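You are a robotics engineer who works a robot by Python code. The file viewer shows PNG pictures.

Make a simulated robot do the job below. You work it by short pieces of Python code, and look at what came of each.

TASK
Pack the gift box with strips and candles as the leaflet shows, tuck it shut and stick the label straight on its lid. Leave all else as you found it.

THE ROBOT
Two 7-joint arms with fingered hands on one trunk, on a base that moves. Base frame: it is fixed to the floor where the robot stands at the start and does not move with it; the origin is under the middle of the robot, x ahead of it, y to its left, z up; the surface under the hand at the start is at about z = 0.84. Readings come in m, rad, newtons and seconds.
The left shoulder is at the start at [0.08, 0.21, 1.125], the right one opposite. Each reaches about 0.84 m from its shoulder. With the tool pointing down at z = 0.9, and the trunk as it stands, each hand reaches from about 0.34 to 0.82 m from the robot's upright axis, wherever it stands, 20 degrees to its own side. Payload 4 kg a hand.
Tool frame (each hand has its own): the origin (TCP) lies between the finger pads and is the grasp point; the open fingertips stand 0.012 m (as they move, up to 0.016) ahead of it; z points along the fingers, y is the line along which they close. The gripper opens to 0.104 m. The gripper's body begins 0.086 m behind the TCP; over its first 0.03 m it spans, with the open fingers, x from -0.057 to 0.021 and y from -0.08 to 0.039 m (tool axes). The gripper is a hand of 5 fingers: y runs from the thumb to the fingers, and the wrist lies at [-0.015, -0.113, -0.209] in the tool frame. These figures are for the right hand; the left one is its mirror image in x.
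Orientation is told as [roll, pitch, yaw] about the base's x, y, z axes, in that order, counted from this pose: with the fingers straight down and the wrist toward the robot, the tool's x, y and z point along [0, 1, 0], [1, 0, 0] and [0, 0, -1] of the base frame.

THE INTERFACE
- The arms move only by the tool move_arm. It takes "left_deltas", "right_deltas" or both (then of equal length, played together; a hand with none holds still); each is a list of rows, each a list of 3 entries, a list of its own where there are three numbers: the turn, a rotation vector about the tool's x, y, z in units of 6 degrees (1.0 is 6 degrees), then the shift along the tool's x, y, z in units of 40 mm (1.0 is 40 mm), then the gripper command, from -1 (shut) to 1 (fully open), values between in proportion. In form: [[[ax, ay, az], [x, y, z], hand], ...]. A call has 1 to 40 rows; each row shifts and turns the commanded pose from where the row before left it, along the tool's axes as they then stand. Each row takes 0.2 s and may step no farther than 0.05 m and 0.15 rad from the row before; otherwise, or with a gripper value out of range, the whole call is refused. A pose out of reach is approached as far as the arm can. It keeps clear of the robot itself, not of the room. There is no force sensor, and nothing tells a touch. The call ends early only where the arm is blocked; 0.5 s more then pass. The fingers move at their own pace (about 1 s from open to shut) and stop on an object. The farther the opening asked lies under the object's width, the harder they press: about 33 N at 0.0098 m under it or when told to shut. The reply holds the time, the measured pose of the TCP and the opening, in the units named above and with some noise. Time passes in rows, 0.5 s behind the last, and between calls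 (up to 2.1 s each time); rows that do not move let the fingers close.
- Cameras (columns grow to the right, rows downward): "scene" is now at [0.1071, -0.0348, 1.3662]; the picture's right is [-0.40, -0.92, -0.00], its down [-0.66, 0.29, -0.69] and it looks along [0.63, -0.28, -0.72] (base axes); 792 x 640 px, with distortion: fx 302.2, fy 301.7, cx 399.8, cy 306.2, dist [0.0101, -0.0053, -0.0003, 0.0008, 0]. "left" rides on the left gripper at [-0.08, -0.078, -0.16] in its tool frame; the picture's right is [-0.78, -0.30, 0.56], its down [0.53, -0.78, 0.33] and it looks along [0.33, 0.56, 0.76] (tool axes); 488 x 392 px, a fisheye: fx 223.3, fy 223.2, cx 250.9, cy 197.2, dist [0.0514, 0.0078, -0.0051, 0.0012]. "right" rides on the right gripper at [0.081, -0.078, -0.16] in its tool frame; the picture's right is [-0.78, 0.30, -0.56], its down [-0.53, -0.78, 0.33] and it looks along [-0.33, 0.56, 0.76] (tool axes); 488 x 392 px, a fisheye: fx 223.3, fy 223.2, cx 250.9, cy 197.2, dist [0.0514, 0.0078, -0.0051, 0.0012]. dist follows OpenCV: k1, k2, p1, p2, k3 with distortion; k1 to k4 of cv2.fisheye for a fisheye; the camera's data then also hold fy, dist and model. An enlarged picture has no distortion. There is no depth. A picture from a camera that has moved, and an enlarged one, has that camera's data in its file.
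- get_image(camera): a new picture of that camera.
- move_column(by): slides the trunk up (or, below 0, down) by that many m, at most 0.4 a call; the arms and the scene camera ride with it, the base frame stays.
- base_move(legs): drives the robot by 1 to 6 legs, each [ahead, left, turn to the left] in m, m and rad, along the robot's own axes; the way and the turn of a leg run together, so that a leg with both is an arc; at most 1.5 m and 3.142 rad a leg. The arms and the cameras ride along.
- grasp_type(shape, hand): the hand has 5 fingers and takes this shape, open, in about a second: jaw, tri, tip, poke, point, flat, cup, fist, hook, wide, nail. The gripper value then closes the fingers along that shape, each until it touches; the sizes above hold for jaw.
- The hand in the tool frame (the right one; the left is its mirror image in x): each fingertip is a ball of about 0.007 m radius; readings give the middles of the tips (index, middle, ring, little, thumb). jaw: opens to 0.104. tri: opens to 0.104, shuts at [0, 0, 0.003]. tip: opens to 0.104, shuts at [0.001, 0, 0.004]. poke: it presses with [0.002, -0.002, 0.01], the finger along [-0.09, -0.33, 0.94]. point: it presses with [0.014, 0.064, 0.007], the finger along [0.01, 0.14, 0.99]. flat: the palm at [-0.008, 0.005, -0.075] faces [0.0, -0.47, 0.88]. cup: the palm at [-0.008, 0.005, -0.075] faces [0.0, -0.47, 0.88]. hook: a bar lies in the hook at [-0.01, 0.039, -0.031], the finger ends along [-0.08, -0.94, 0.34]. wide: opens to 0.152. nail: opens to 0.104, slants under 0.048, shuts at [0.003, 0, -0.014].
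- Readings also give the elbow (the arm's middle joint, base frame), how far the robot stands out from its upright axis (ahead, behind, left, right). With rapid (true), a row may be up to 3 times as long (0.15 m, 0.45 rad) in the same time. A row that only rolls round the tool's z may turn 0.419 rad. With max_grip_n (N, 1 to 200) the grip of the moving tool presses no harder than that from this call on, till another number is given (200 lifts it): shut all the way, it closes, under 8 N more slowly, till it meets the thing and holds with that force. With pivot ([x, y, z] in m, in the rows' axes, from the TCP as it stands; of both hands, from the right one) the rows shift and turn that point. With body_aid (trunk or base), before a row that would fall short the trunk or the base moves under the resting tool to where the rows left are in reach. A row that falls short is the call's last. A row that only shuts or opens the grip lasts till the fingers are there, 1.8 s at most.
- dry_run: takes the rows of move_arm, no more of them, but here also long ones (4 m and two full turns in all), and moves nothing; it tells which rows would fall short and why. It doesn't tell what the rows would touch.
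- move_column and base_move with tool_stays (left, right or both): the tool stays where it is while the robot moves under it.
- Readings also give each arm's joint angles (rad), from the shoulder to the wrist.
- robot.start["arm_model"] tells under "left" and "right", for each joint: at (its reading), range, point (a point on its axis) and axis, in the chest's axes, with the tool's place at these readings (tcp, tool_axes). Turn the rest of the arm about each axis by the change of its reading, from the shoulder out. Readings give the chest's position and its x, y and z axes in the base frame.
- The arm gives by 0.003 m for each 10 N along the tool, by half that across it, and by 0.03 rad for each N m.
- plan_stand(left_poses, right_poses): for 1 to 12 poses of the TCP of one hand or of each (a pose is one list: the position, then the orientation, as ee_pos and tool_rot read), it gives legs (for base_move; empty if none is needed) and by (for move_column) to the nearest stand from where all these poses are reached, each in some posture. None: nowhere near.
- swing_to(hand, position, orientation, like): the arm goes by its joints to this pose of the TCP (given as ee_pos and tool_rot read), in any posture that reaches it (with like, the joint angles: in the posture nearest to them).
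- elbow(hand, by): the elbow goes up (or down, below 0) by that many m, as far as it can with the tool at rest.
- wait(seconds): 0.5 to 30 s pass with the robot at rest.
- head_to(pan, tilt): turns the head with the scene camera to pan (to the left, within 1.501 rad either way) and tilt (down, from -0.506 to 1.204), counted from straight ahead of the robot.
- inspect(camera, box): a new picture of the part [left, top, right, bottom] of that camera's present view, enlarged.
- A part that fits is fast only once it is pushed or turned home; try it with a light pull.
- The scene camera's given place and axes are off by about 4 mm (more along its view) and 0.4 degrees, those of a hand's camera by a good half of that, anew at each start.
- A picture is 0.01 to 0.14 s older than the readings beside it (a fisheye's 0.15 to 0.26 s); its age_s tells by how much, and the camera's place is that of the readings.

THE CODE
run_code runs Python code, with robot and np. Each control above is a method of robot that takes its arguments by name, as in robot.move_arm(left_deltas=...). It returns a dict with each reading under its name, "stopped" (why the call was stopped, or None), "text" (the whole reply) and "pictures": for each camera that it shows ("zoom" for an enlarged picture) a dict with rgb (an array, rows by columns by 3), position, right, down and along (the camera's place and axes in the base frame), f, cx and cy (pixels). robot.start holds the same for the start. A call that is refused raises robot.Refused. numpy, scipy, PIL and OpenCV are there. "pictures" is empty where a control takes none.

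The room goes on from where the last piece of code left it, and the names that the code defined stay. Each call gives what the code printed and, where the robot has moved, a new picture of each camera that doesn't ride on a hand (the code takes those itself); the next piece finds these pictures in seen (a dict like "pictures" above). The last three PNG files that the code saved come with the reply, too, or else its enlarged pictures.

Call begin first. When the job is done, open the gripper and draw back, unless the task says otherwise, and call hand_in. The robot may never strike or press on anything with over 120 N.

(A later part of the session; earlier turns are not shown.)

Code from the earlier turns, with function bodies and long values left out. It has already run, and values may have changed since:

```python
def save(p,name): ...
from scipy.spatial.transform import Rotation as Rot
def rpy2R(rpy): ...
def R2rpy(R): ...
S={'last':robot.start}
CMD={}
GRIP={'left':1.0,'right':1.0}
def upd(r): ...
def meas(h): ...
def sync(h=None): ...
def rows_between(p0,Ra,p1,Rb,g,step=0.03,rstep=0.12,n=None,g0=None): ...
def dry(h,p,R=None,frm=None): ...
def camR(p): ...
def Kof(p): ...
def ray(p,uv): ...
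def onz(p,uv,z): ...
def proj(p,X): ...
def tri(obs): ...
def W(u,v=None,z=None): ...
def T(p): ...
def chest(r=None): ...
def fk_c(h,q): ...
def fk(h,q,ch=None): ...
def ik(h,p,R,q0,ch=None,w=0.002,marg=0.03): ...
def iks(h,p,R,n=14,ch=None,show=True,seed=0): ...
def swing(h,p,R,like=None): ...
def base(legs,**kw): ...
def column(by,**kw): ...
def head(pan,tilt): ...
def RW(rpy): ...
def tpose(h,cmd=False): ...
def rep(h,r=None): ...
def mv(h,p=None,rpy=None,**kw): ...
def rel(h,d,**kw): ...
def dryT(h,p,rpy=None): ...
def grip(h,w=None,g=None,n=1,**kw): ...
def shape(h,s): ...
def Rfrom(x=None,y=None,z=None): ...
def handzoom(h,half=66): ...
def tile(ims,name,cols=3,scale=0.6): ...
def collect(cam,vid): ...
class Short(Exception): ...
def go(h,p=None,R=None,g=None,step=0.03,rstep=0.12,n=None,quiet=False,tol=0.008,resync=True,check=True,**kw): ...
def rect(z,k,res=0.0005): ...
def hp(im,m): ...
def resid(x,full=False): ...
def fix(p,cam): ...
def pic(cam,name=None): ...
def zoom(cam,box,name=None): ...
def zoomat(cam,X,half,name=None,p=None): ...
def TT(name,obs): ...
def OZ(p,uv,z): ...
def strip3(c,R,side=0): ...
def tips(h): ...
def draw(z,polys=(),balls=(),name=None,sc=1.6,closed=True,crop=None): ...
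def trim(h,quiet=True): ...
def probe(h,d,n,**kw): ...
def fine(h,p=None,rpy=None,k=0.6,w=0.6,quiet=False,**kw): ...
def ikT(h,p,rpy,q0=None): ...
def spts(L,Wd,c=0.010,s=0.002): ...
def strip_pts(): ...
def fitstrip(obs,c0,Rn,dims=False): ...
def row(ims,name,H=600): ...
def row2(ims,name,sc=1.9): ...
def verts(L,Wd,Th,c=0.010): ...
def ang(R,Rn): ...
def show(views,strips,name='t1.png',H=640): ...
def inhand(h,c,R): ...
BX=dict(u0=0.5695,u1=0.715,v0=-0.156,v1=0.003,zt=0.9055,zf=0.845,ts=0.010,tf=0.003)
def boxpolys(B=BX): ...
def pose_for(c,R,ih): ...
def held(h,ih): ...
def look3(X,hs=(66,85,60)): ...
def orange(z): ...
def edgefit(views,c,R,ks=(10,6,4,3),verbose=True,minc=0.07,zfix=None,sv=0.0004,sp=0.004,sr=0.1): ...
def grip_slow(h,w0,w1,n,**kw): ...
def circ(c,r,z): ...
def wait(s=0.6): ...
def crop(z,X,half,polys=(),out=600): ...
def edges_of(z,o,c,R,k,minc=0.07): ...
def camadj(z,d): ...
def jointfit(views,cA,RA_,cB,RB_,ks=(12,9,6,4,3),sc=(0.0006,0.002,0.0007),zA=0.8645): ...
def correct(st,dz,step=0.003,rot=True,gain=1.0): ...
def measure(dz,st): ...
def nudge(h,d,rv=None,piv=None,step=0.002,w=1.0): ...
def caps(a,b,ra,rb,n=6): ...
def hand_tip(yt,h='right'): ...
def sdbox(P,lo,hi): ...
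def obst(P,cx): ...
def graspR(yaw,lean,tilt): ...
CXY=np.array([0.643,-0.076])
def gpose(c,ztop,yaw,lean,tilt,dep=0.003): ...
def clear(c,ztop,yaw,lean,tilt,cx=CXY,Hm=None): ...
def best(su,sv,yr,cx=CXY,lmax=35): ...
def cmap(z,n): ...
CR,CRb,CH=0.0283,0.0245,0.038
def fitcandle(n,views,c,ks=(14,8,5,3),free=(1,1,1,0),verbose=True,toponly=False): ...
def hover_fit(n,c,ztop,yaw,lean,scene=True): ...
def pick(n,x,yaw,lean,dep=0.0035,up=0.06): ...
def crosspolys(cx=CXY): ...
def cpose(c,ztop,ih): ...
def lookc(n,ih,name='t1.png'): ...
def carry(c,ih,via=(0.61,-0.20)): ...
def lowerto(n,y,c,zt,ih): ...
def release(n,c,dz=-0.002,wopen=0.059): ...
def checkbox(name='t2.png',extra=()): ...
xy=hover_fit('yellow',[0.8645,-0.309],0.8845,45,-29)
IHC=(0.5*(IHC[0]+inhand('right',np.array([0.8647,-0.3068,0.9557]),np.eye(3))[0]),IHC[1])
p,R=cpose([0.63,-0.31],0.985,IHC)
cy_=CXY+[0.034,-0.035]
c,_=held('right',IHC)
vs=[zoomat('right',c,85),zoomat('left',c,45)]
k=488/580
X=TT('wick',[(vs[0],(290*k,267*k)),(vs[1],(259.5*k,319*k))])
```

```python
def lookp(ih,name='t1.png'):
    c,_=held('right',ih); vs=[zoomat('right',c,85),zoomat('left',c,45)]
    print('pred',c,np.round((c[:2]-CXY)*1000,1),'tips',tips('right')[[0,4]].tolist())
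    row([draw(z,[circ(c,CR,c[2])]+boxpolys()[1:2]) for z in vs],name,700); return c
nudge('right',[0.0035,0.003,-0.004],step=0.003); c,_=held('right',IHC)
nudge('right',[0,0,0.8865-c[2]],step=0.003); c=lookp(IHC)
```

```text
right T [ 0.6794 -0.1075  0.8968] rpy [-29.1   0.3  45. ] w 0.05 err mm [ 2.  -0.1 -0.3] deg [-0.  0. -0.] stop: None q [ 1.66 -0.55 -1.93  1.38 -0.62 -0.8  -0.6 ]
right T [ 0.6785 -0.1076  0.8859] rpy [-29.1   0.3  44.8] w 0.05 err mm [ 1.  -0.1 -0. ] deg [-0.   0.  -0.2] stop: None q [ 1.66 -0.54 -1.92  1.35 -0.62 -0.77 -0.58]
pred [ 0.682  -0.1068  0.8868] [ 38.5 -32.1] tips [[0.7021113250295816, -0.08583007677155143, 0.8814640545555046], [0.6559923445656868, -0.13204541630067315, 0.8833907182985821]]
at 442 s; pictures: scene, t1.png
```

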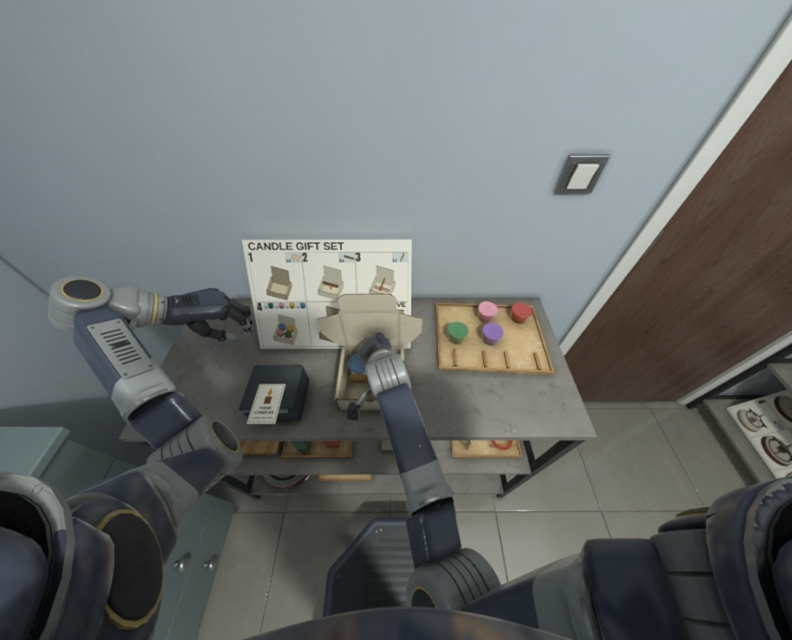

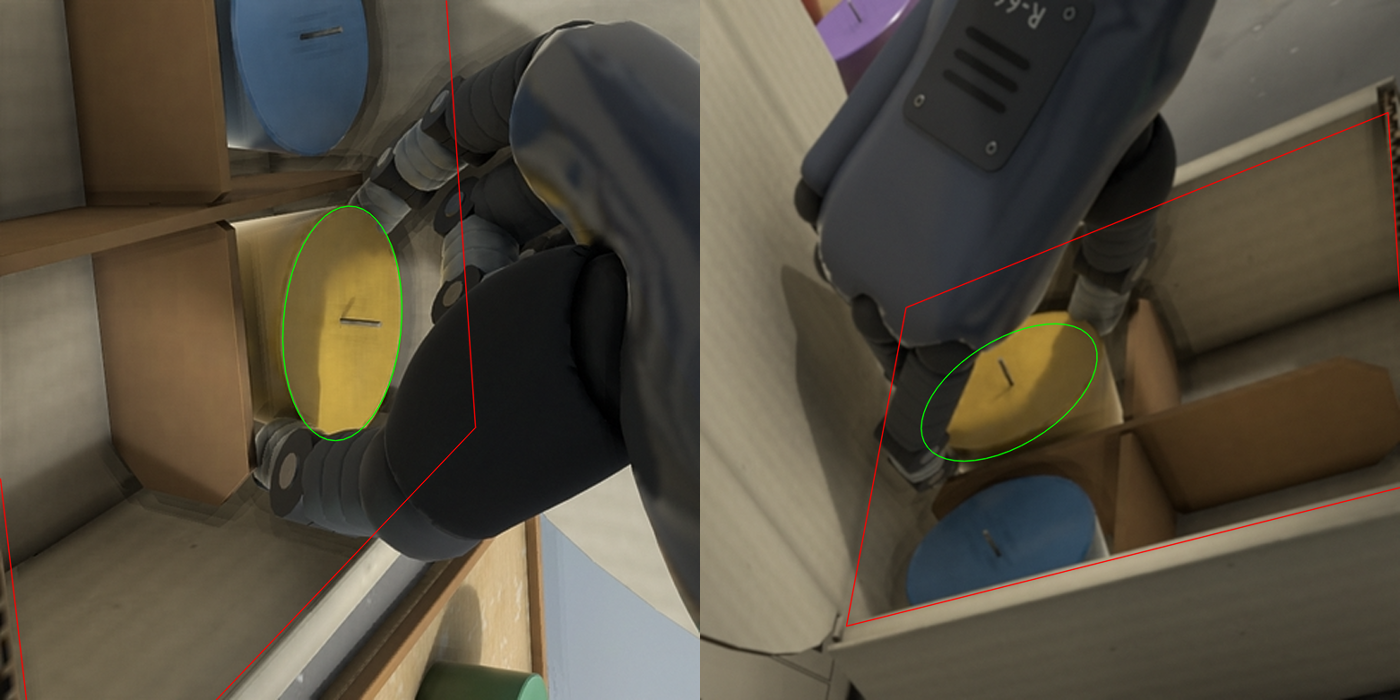

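```python
def release(n,c,dz=-0.002,wopen=0.0575):
    nudge('right',[0,0,dz],step=0.002,w=0.5)
    grip_slow('right',0.048,wopen,3); wait(0.8); print('w',S['last']['right_gripper_width'],S['last']['right_fingertips'][0],S['last']['right_fingertips'][4])
    nudge('right',[0,0,0.014],step=0.004,w=0)
    p,_=tpose('right',True); d=np.sign(CXY-np.array(c))*0.010
    fine('right',p+[d[0],d[1],0.05],k=0,step=0.015,w=1.0,quiet=True)
    X=np.r_[c,0.882]; row([zoomat('right',X,75),zoomat('left',X,45)],'t0.png')
release('yellow',c[:2],dz=-0.0015)
```

```text
right T [ 0.6784 -0.1067  0.8854] rpy [-29.1   0.3  44.8] w 0.05 err mm [0.9 0.8 1. ] deg [-0.   0.  -0.2] stop: None q [ 1.66 -0.54 -1.92  1.35 -0.62 -0.77 -0.58]
w 0.0577 [0.0002, 0.0353, 0.0037] [0.0004, -0.0377, 0.0028]
right T [ 0.6795 -0.1073  0.8975] rpy [-29.2   0.3  44.8] w 0.0596 err mm [ 2.   0.1 -0.9] deg [-0.1  0.  -0.2] stop: None q [ 1.66 -0.55 -1.93  1.38 -0.62 -0.8  -0.61]
at 448 s; pictures: scene, t0.png
```

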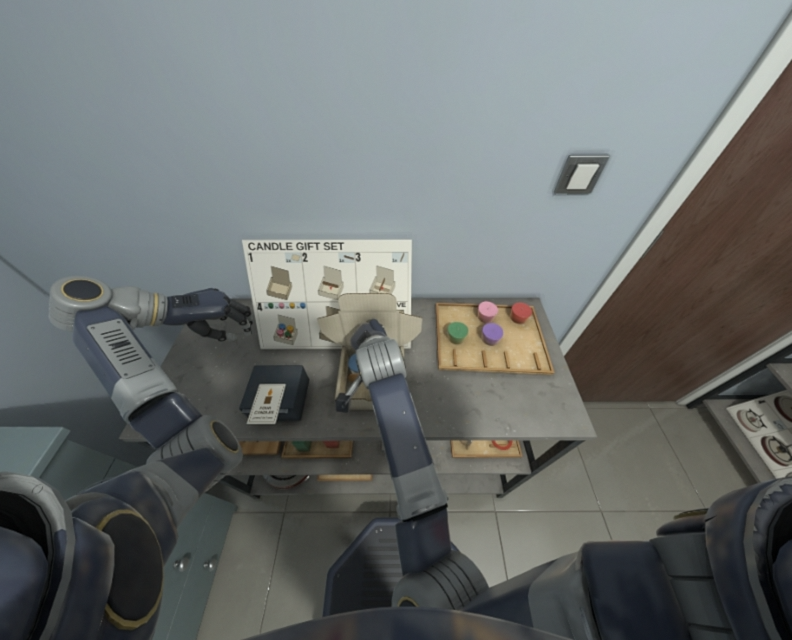

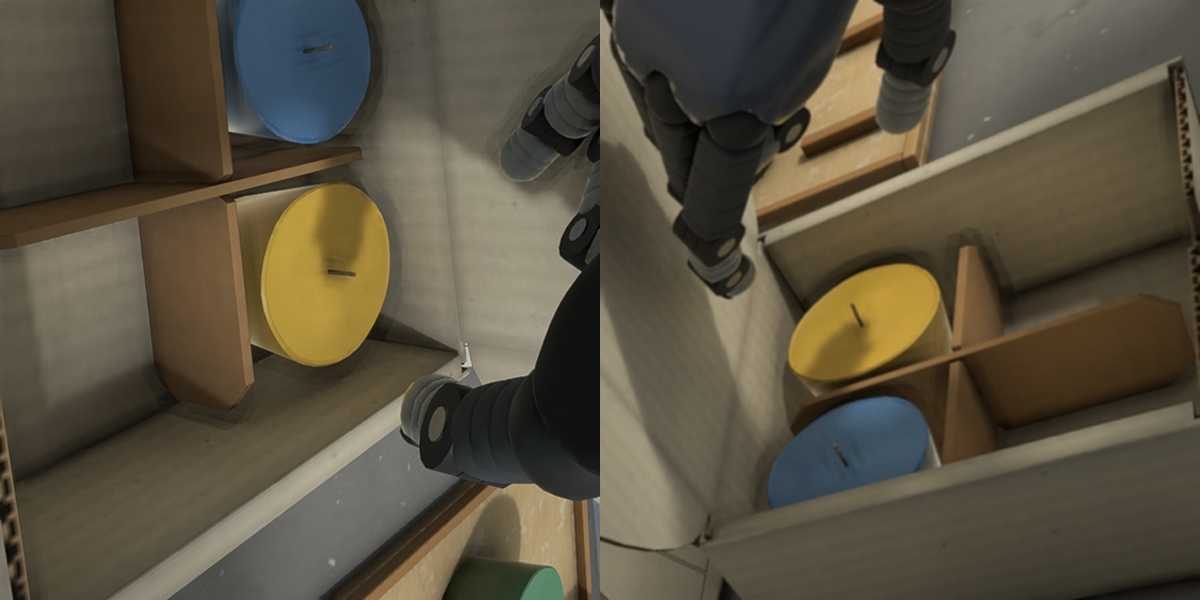

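```python
mv('right',[0.63,-0.14,1.0],graspR(30,-15,0),quiet=True)
mv('right',[0.66,-0.38,1.0],graspR(0,5,0))
grip('right',0.068,quiet=True)
mv('right',[0.81,-0.40,0.96],graspR(-35,30,0))
xp=hover_fit('pink',[0.8595,-0.403],0.8845,-35,30); checkbox();
```

```text
Traceback (most recent call last):
  File "code86", line 3, in <module>
    mv('right',[0.66,-0.38,1.0],graspR(0,5,0))
    ~~^^^^^^^^^^^^^^^^^^^^^^^^^^^^^^^^^^^^^^^^
  File "code15", line 12, in mv
    return go(h,None if p is None else W(p),None if rpy is None else RW(rpy),**kw)
  File "code23", line 13, in go
    if not t.startswith('every row is in reach'): raise Short('dry run: '+t)
                                                  ^^^^^^^^^^^^^^^^^^^^^^^^^^
Short: dry run: right hand would fall short: row 6, 7, 8, 9 (row 6: joint 1 at its end (1 is at the shoulder); short by 0.019 m and 0.052 rad; another posture of the arm reaches the last pose; with body_aid the robot looks for a place from which the rows are in reach)
right fingertips at the last pose, as now bent (base frame): [[0.519, -0.597, 0.997], [0.477, -0.596, 1.047], [0.468, -0.61, 1.054], [0.463, -0.621, 1.06], [0.45, -0.572, 0.998]]
at 449 s; pictures: scene
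```

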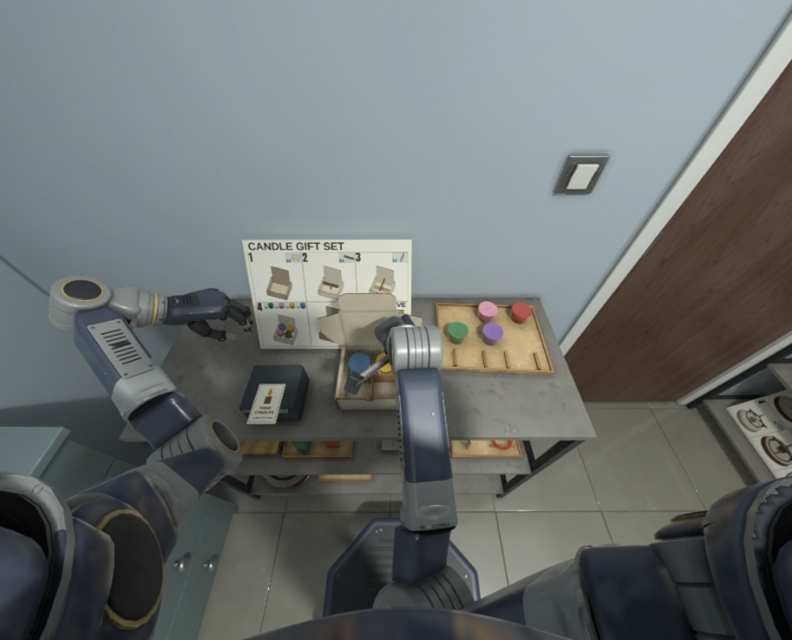

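```python
mv('right',[0.62,-0.22,1.02],graspR(20,-5,0))
def elbow(h,by):
    r=upd(robot.elbow(hand=h,by=float(by))); rep(h); print('elbow',T(r[h+'_elbow'])); return r
print(T(S['last']['right_elbow'])); elbow('right',-0.1)
print(dryT('right',[0.66,-0.38,1.0],graspR(0,5,0)))
```

```text
right T [ 0.6181 -0.2199  1.0204] rpy [-4.9 -0.1 20. ] w 0.0587 err mm [-1.9  0.1  0.4] deg [ 0.1 -0.1 -0. ] stop: None q [ 1.69 -0.71 -1.74  2.   -0.46 -1.42 -0.62]
[ 0.2557 -0.1695  1.0928]
right T [ 0.6185 -0.2201  1.0202] rpy [-5.1  0.  20. ] w 0.0587 err mm [-1.5 -0.1  0.2] deg [-0.1 -0.  -0. ] stop: None q [ 1.81 -0.49 -1.99  1.99 -0.34 -1.51 -0.41]
elbow [ 0.2644 -0.2263  1.0587]
right hand would fall short: row 2, 3, 4 (row 2: joint 1 at its end (1 is at the shoulder); short by 0.023 m and 0.052 rad; another posture of the arm reaches the last pose; with body_aid the robot looks for a place from which the rows are in reach)
right fingertips at the last pose, as now bent (base frame): [[0.519, -0.597, 0.997], [0.477, -0.596, 1.047], [0.468, -0.61, 1.053], [0.463, -0.621, 1.059], [0.45, -0.572, 0.998]]
at 452 s; pictures: scene
```

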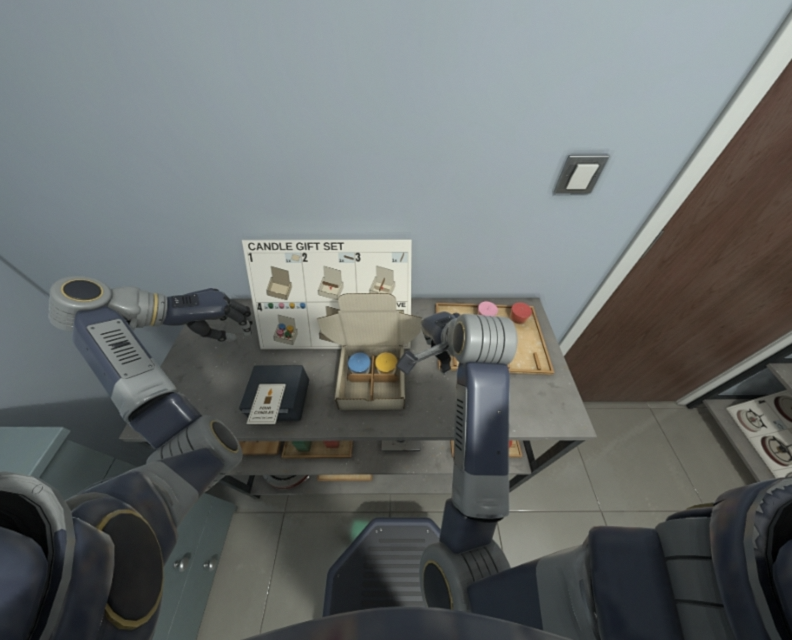

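```python
def simswing(h,q1):
    q0=np.array(S['last'][h+'_joint angles'])
    for t in np.linspace(0,1,7):
        p,R,pts=fk(h,q0*(1-t)+q1*t); print('  ',np.round(T(p),3),'elbow',np.round(T(pts[3]),2))
P=[0.60,-0.40,1.06]; o=[0,-10,0]
q=ikT('right',P,o,[0.5,0.3,-0.4,2.0,0.1,-1.4,0.0]); simswing('right',q)
```

```text
right [0.6, -0.4, 1.06] [0, -10, 0] q [ 0.59  0.09 -0.33  2.25  0.22 -1.53 -0.17] e 0.0 mm 0.0 deg elbow [ 0.25 -0.37  1.03]
   [ 0.616 -0.219  1.021] elbow [ 0.27 -0.22  1.06]
   [ 0.582 -0.243  0.984] elbow [ 0.24 -0.25  1.05]
   [ 0.56  -0.279  0.964] elbow [ 0.22 -0.27  1.04]
   [ 0.553 -0.318  0.963] elbow [ 0.21 -0.3   1.03]
   [ 0.56  -0.355  0.98 ] elbow [ 0.21 -0.33  1.03]
   [ 0.578 -0.384  1.013] elbow [ 0.23 -0.35  1.03]
   [ 0.6  -0.4   1.06] elbow [ 0.25 -0.37  1.03]
at 452 s; pictures: none, as the robot has not moved
```

```python
swing('right',W(P),RW(o),like=q)
grip('right',0.068,quiet=True)
mv('right',[0.81,-0.40,0.96],graspR(-35,30,0))
xp=hover_fit('pink',[0.8595,-0.403],0.8845,-35,30); checkbox();
```

```text
right T [ 0.6003 -0.4007  1.0612] rpy [ 0.2 -9.9  0. ] w 0.0587 err mm [ 0.3 -0.7  1.2] deg [0.2 0.1 0. ] stop: None q [ 0.71  0.09 -0.46  2.26  0.22 -1.53 -0.15]
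[0.71, 0.089, -0.456, 2.26, 0.215, -1.532, -0.154] [0.1069, -0.436, 1.0252]
right T [ 0.8108 -0.4001  0.9599] rpy [ 30.   -0.1 -35.2] w 0.0687 err mm [ 0.8 -0.1 -0.1] deg [-0.  -0.1 -0.2] stop: None q [ 0.36  0.46 -0.26  1.35  0.18 -0.99  0.69]
right T [ 0.8576 -0.4044  0.9194] rpy [ 29.8  -0.2 -35.1] w 0.0687 err mm [-1.  -0.1  0. ] deg [-0.3 -0.  -0.1] stop: None q [ 0.31  0.6  -0.26  1.02  0.2  -0.79  0.68]
pink [ 0.8598 -0.4037  0.8845  0.0283] [42, 31]
at 461 s; pictures: scene, t1.png, t2.png
```

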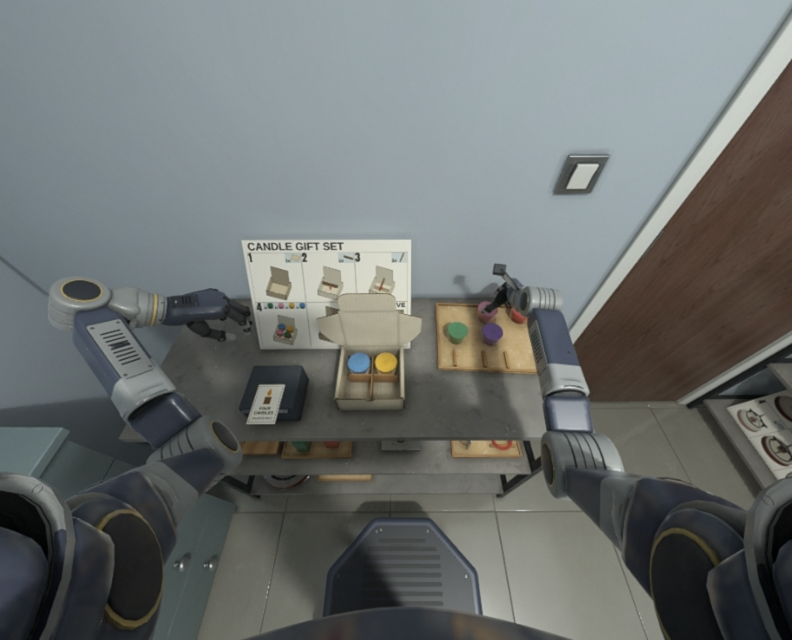

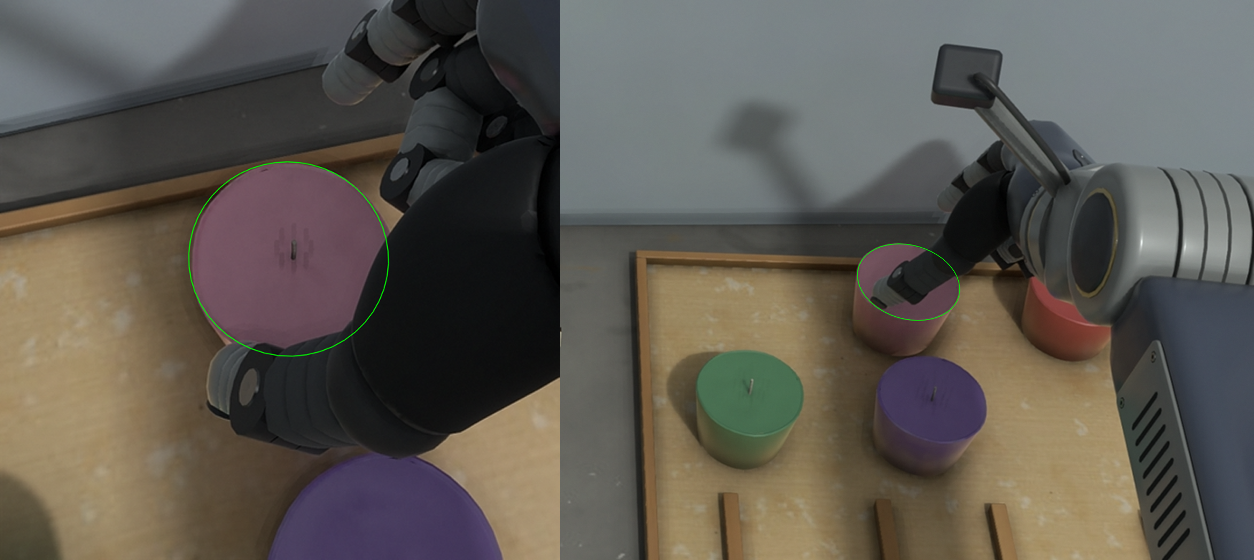

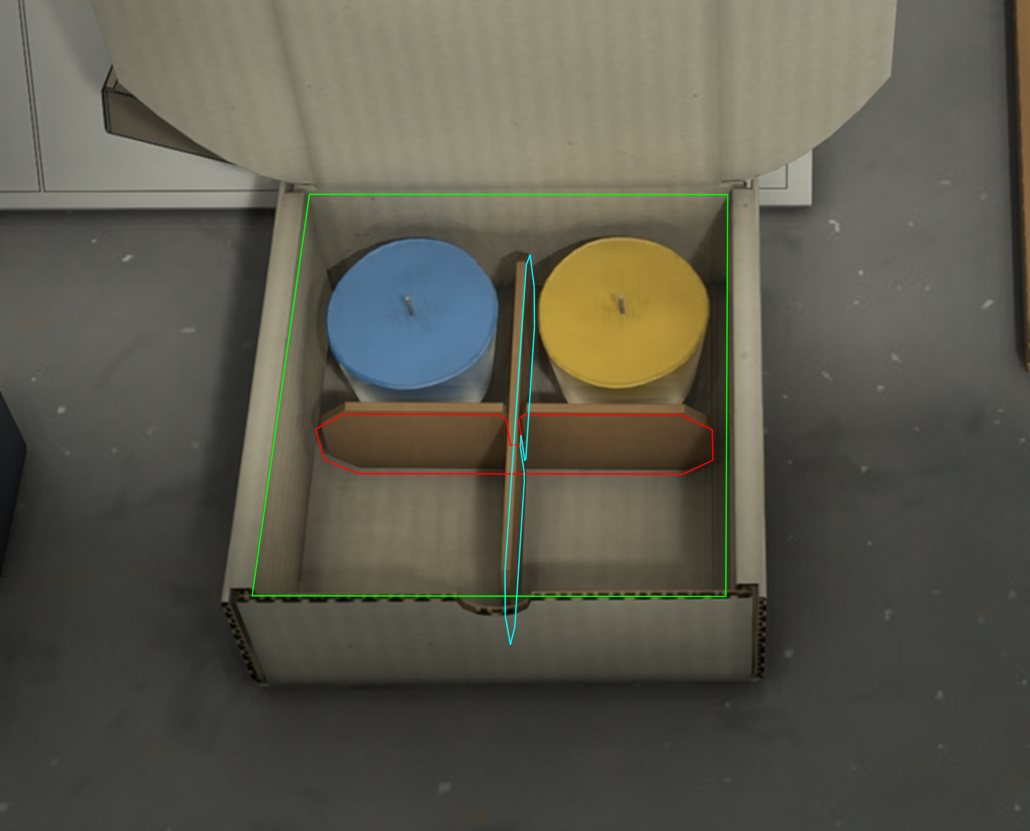

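```python
for k_ in('u0','u1'): BX[k_]+=0.0015
for k_ in('v0','v1'): BX[k_]-=0.0013
CXY[:]=[0.6455,-0.0757]
IHC=pick('pink',xp,-35,30,dep=0.003,up=0.08)
def yawed(ih,deg): return (ih[0],ih[1]@Rot.from_euler('z',-deg,degrees=True).as_matrix())
p,R=cpose([0.68,-0.38],0.985,yawed(IHC,30)); mv('right',p,R,quiet=True,step=0.025)
IHC=yawed(IHC,79)
p,R=cpose([0.61,-0.30],0.985,IHC); mv('right',p,R,step=0.025)
cp_=np.array([0.6085,-0.0405]); carry(cp_,IHC); y=lookc('pink',IHC,'t2.png'); print(tips('right')[[0,4]])
```

```text
right T [ 0.8579 -0.4052  0.8839] rpy [ 30.2   0.2 -35.1] w 0.0687 err mm [-0.9 -0.2 -0.5] deg [ 0.3  0.  -0.1] stop: None q [ 0.3   0.6  -0.26  0.9   0.23 -0.68  0.65]
tips [0.0002, 0.0318, 0.0043] [0.0004, -0.0336, 0.0026] 0.0507 tips z [0.8799 0.8817]
right T [ 0.8575 -0.4052  0.9637] rpy [ 30.2   0.2 -35.1] w 0.0507 err mm [-1.3 -0.2 -0.7] deg [ 0.3  0.  -0.1] stop: None q [ 0.33  0.63 -0.28  1.13  0.22 -0.93  0.7 ]
pink [ 0.8603 -0.4044  0.9642  0.0283] [40, 25]
pred [ 0.8594 -0.4038  0.9646]
right T [ 0.6116 -0.3029  0.985 ] rpy [30.1  0.6 44.1] w 0.0505 err mm [ 1.4 -0.1  0.9] deg [-0.3  0.2  0.2] stop: None q [ 0.58  0.42 -0.4   1.52  0.99 -1.76 -0.52]
right T [ 0.6094 -0.0435  0.9007] rpy [30.5  0.1 43.8] w 0.0503 err mm [ 0.7 -0.1 -0.4] deg [ 0.3  0.2 -0.2] stop: None q [ 0.01  0.42 -0.61  1.27  0.86 -1.07 -0.17]
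pink [ 0.6075 -0.0427  0.9049  0.0283] [39, 41, 44]
pred [ 0.6092 -0.0406  0.9016] offset from cross mm [-38.  33.]
[[ 0.6307 -0.0198  0.897 ]
 [ 0.584  -0.0655  0.8987]]
at 487 s; pictures: scene, t1.png, t2.png
```

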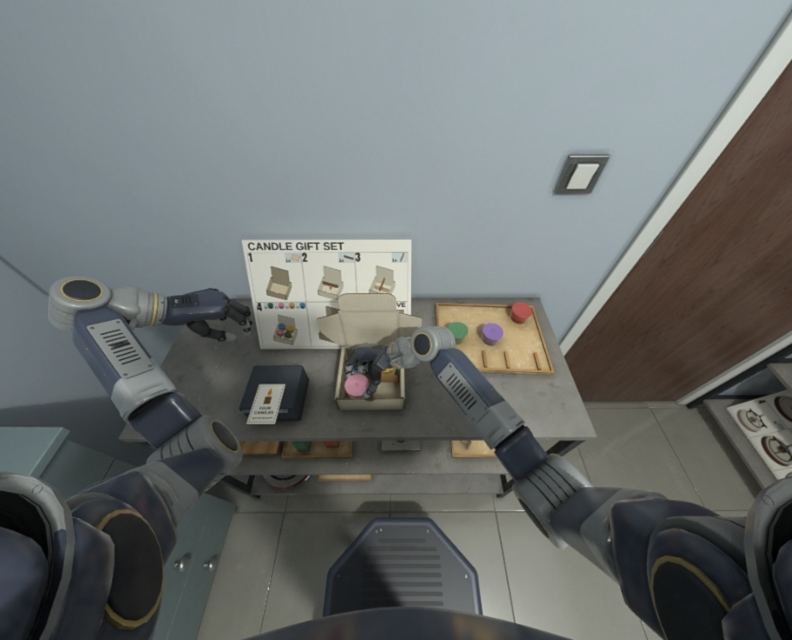

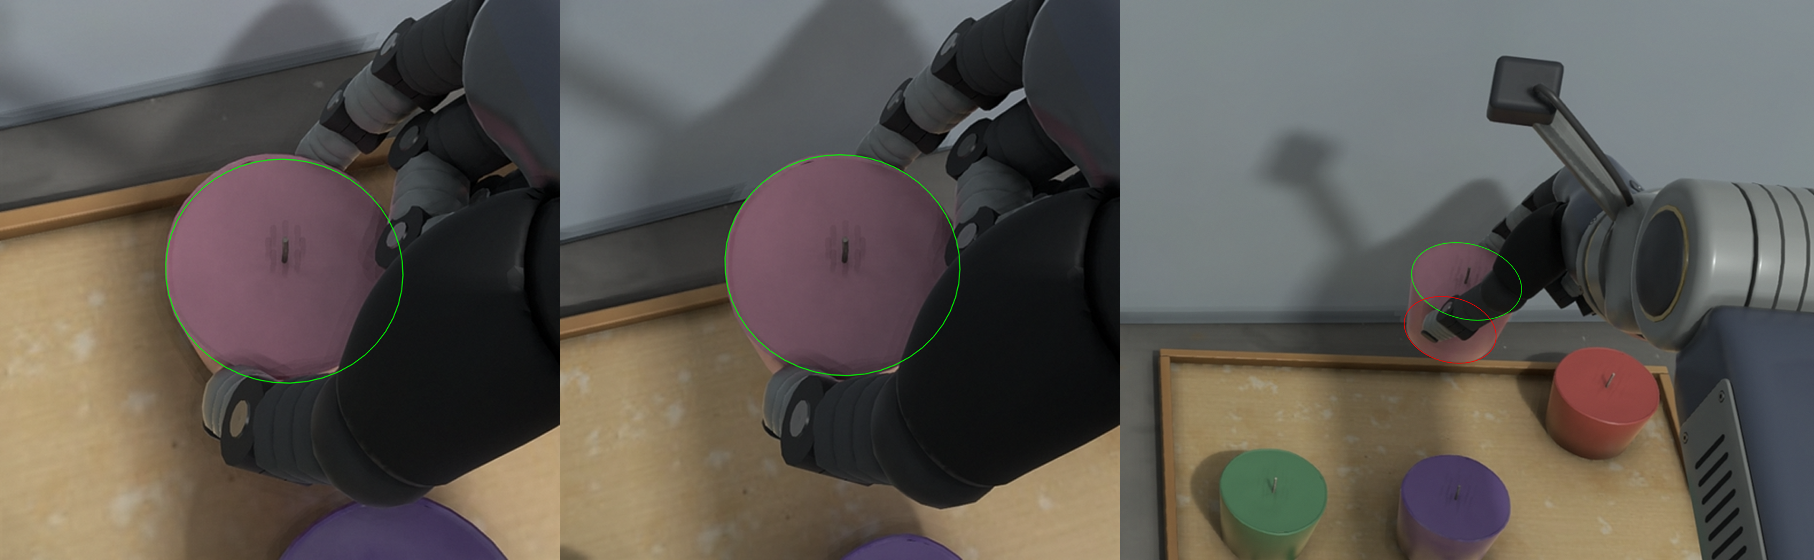

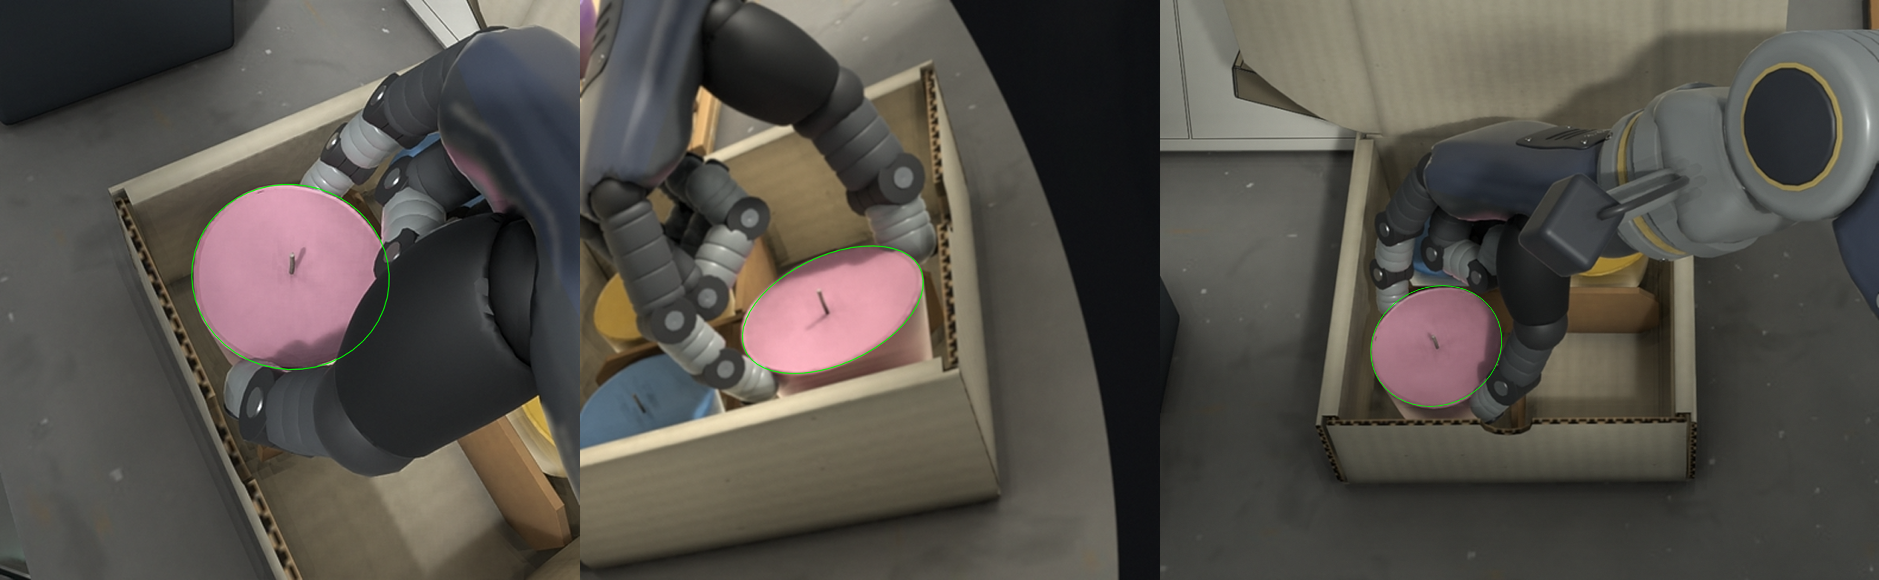

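```python
nudge('right',[0.002,0.0025,-0.005],step=0.003); c,_=held('right',IHC)
nudge('right',[0,0,0.8855-c[2]],step=0.003); y=lookc('pink',IHC,'t2.png'); print(tips('right')[[0,4]])
```

```text
right T [ 0.6108 -0.0414  0.8963] rpy [30.5  0.1 43.8] w 0.0503 err mm [ 0.  -0.5  0.2] deg [ 0.3  0.2 -0.2] stop: None q [ 0.    0.42 -0.61  1.24  0.87 -1.05 -0.18]
right T [ 0.6119 -0.0417  0.8846] rpy [30.5  0.1 43.8] w 0.0502 err mm [ 1.1 -0.9  0.2] deg [ 0.3  0.2 -0.2] stop: None q [-0.    0.42 -0.61  1.2   0.88 -1.02 -0.21]
pink [ 0.6107 -0.0406  0.8888  0.0283] [40, 41, 44]
pred [ 0.6116 -0.0389  0.8855] offset from cross mm [-34.8  35.1]
[[ 0.6332 -0.018   0.8809]
 [ 0.5868 -0.064   0.8813]]
at 491 s; pictures: scene, t2.png
```

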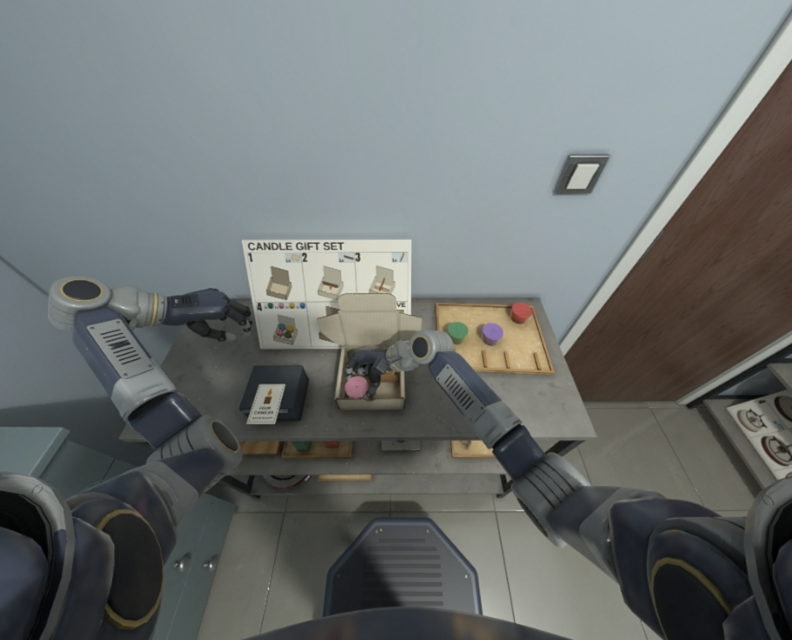

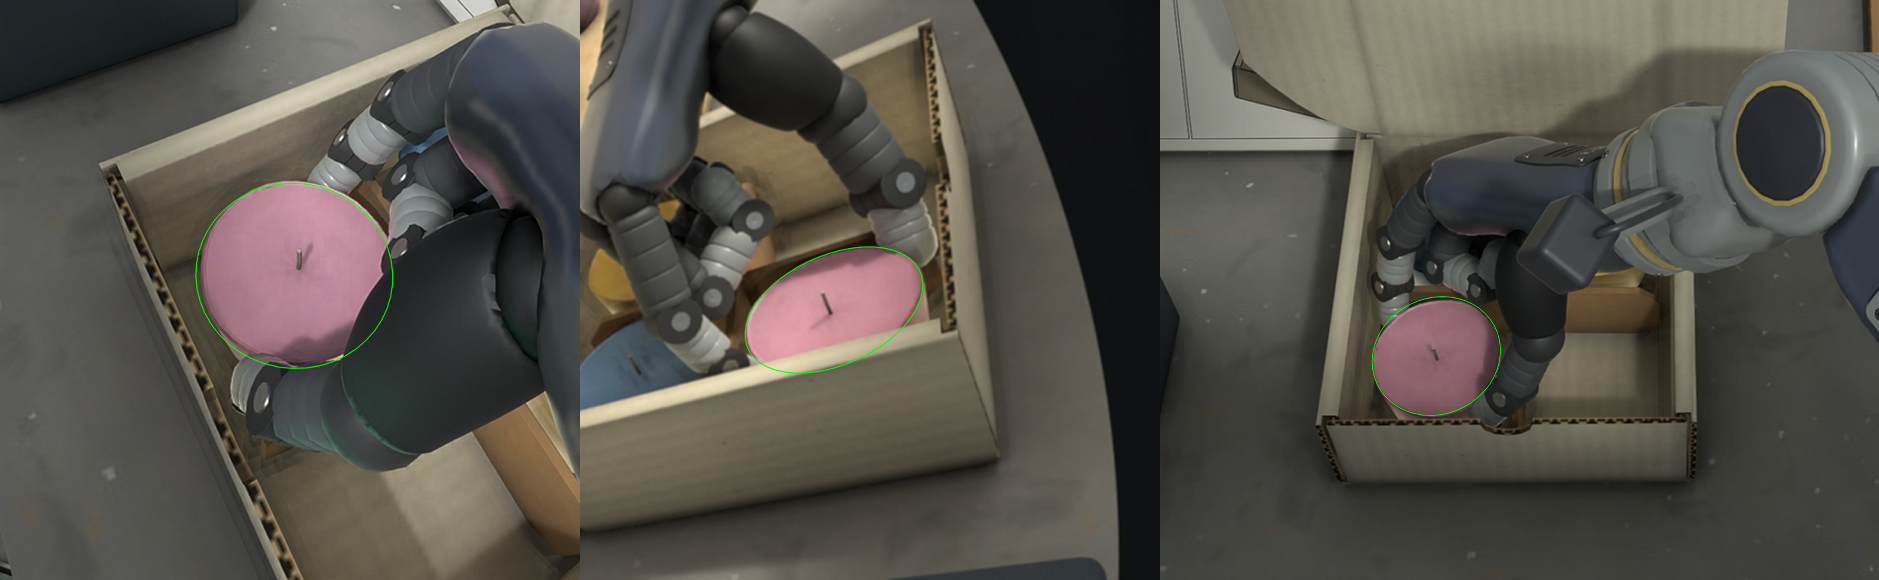

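```python
release('pink',y[:2],dz=-0.002)
mv('right',[0.61,-0.12,1.0],graspR(40,15,0),quiet=True)
mv('right',[0.63,-0.31,1.0],graspR(40,0,0))
grip('right',0.068,quiet=True)
mv('right',[0.72,-0.32,0.96],graspR(45,-25,0))
xg=hover_fit('green',[0.7815,-0.305],0.8845,45,-25); checkbox();
```

```text
right T [ 0.6111 -0.0416  0.8833] rpy [30.5  0.1 43.8] w 0.0502 err mm [ 0.3 -0.8  0.9] deg [ 0.3  0.2 -0.2] stop: None q [-0.    0.42 -0.61  1.2   0.88 -1.02 -0.22]
w 0.0588 [0.0002, 0.0356, 0.004] [0.0002, -0.0368, 0.0029]
right T [ 0.6116 -0.042   0.8979] rpy [30.5  0.1 43.7] w 0.0586 err mm [ 0.9 -1.2  1.5] deg [ 0.3  0.2 -0.3] stop: None q [ 0.    0.42 -0.61  1.24  0.87 -1.05 -0.18]
right T [ 0.6298 -0.3096  1.    ] rpy [ 0.1 -0.2 40.3] w 0.0586 err mm [-0.2  0.4  0. ] deg [ 0.2 -0.1  0.3] stop: None q [ 0.57  0.3  -0.53  1.88  0.56 -1.59 -0.55]
right T [ 0.7208 -0.3206  0.9604] rpy [-25.3   0.1  45. ] w 0.0696 err mm [ 0.8 -0.6  0.4] deg [-0.3 -0.1  0. ] stop: None q [ 0.48  0.32 -0.64  1.67  0.25 -1.16 -0.73]
right T [ 0.7801 -0.3036  0.9204] rpy [-24.8  -0.1  45. ] w 0.0696 err mm [-0.5  0.4  0.9] deg [0.2 0.1 0. ] stop: None q [ 0.36  0.48 -0.63  1.34  0.29 -0.96 -0.67]
green [ 0.7826 -0.304   0.8845  0.0283] [43, 18]
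at 504 s; pictures: scene, t0.png, t1.png, t2.png
```

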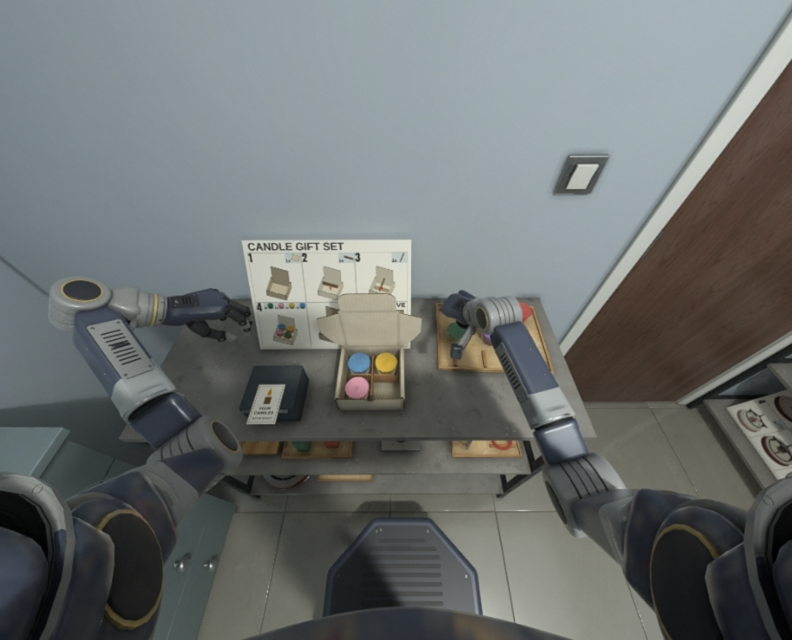

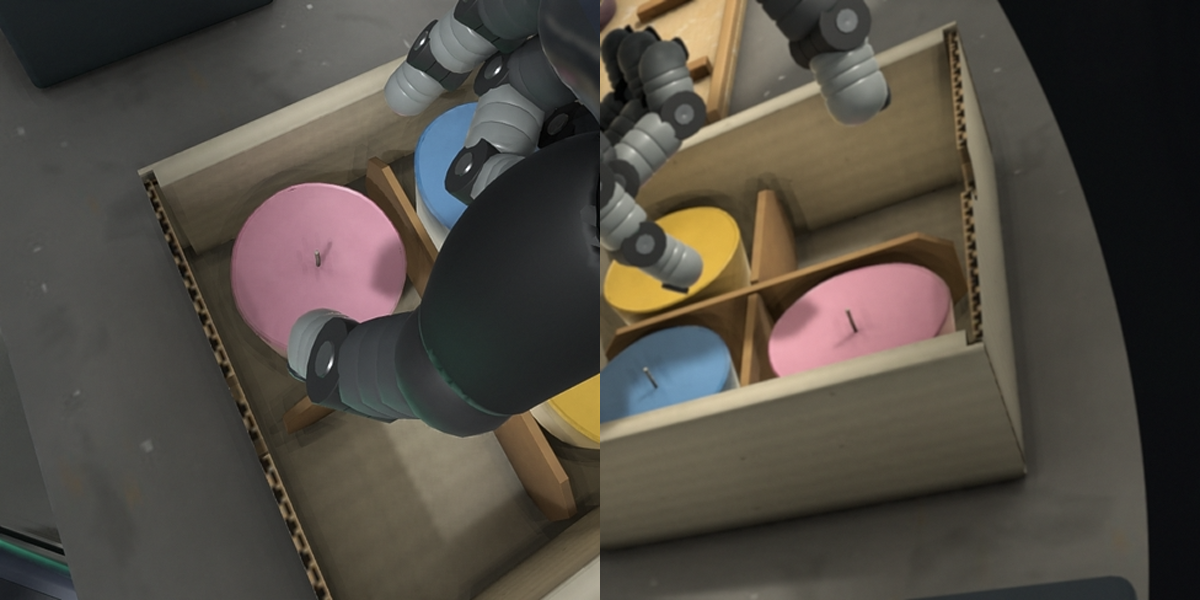

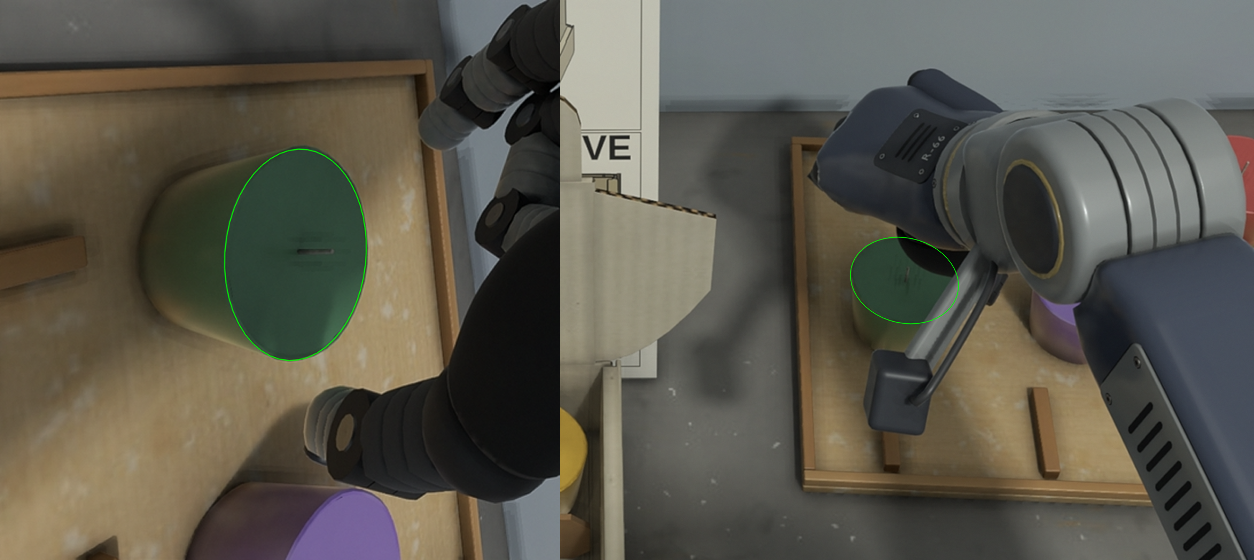

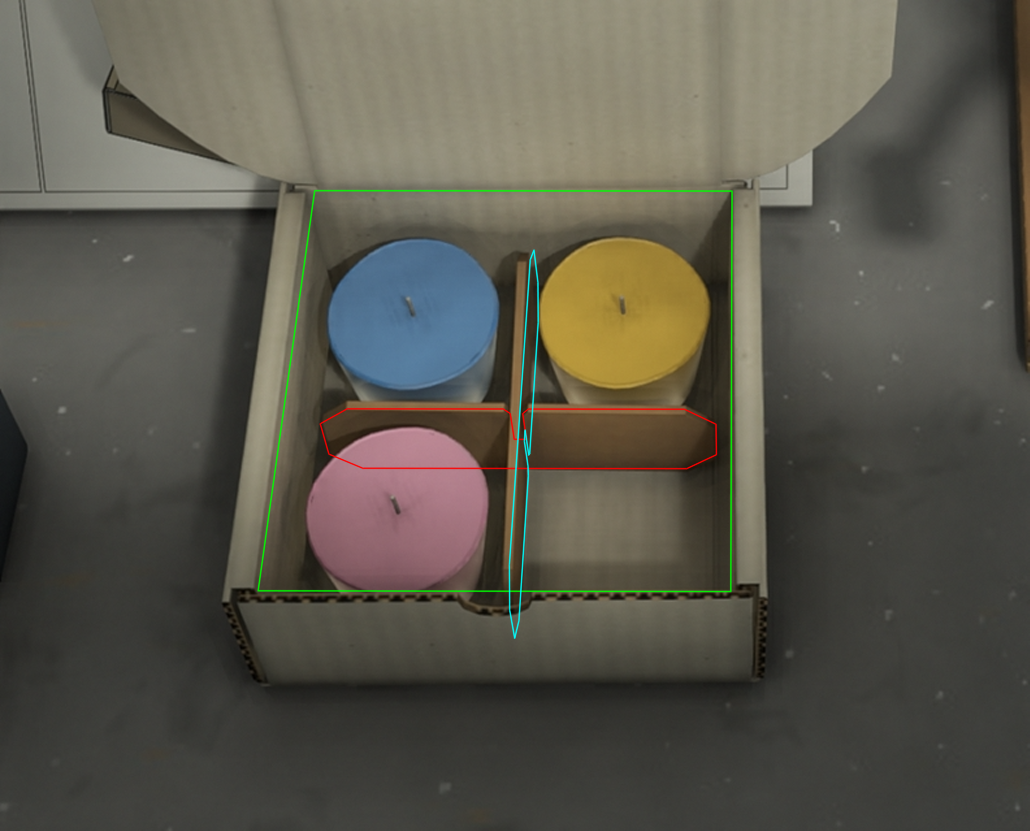

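```python
IHC=pick('green',xg,45,-25,dep=0.003,up=0.07)
p,R=cpose([0.62,-0.31],0.955,IHC); mv('right',p,R,step=0.025)
mv('left',[0.66,0.25,1.04],[0,-15,-60],quiet=True)
def drypath(h,poses):
    p0,Ra=CMD[h]; rows=[]
    for p,R in poses:
        rows+=rows_between(p0,Ra,W(p),RW(R),GRIP[h],0.045,0.14); p0,Ra=W(p),RW(R)
    print(len(rows)); return robot.dry_run(**{h+'_deltas':rows})['text']
IHG=yawed(IHC,-90); cg_=np.array([0.611,-0.1105])
path=[cpose([0.61,-0.22],0.955,yawed(IHC,-45)),cpose(cg_,0.955,IHG),cpose(cg_,0.885,IHG)]
print(drypath('right',path))
```

```text
right T [ 0.781  -0.304   0.8837] rpy [-24.7   0.1  45. ] w 0.0696 err mm [-0.6 -1.  -0.8] deg [0.1 0.3 0. ] stop: None q [ 0.35  0.46 -0.64  1.24  0.29 -0.86 -0.69]
tips [0.0004, 0.0321, 0.0044] [-0.0003, -0.0344, 0.0032] 0.0499 tips z [0.8796 0.8811]
right T [ 0.7815 -0.3027  0.9547] rpy [-24.7   0.1  45. ] w 0.0499 err mm [-0.1  0.3  0.2] deg [0.1 0.3 0. ] stop: None q [ 0.36  0.53 -0.64  1.41  0.3  -1.07 -0.64]
green [ 0.7791 -0.3032  0.9588  0.0283] [35, 8]
pred [ 0.7831 -0.3033  0.9554]
right T [ 0.6222 -0.3096  0.9543] rpy [-24.8  -0.1  45. ] w 0.0502 err mm [-0.1 -0.1  0. ] deg [ 0.1 -0.2  0. ] stop: None q [ 0.55 -0.07 -0.62  1.99  0.13 -1.19 -0.88]
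14
every row is in reach
right fingertips at the last pose, as now bent (base frame): [[0.547, -0.348, 0.88], [0.548, -0.309, 0.942], [0.537, -0.313, 0.954], [0.528, -0.316, 0.963], [0.519, -0.288, 0.881]]
at 517 s; pictures: scene, t1.png
```

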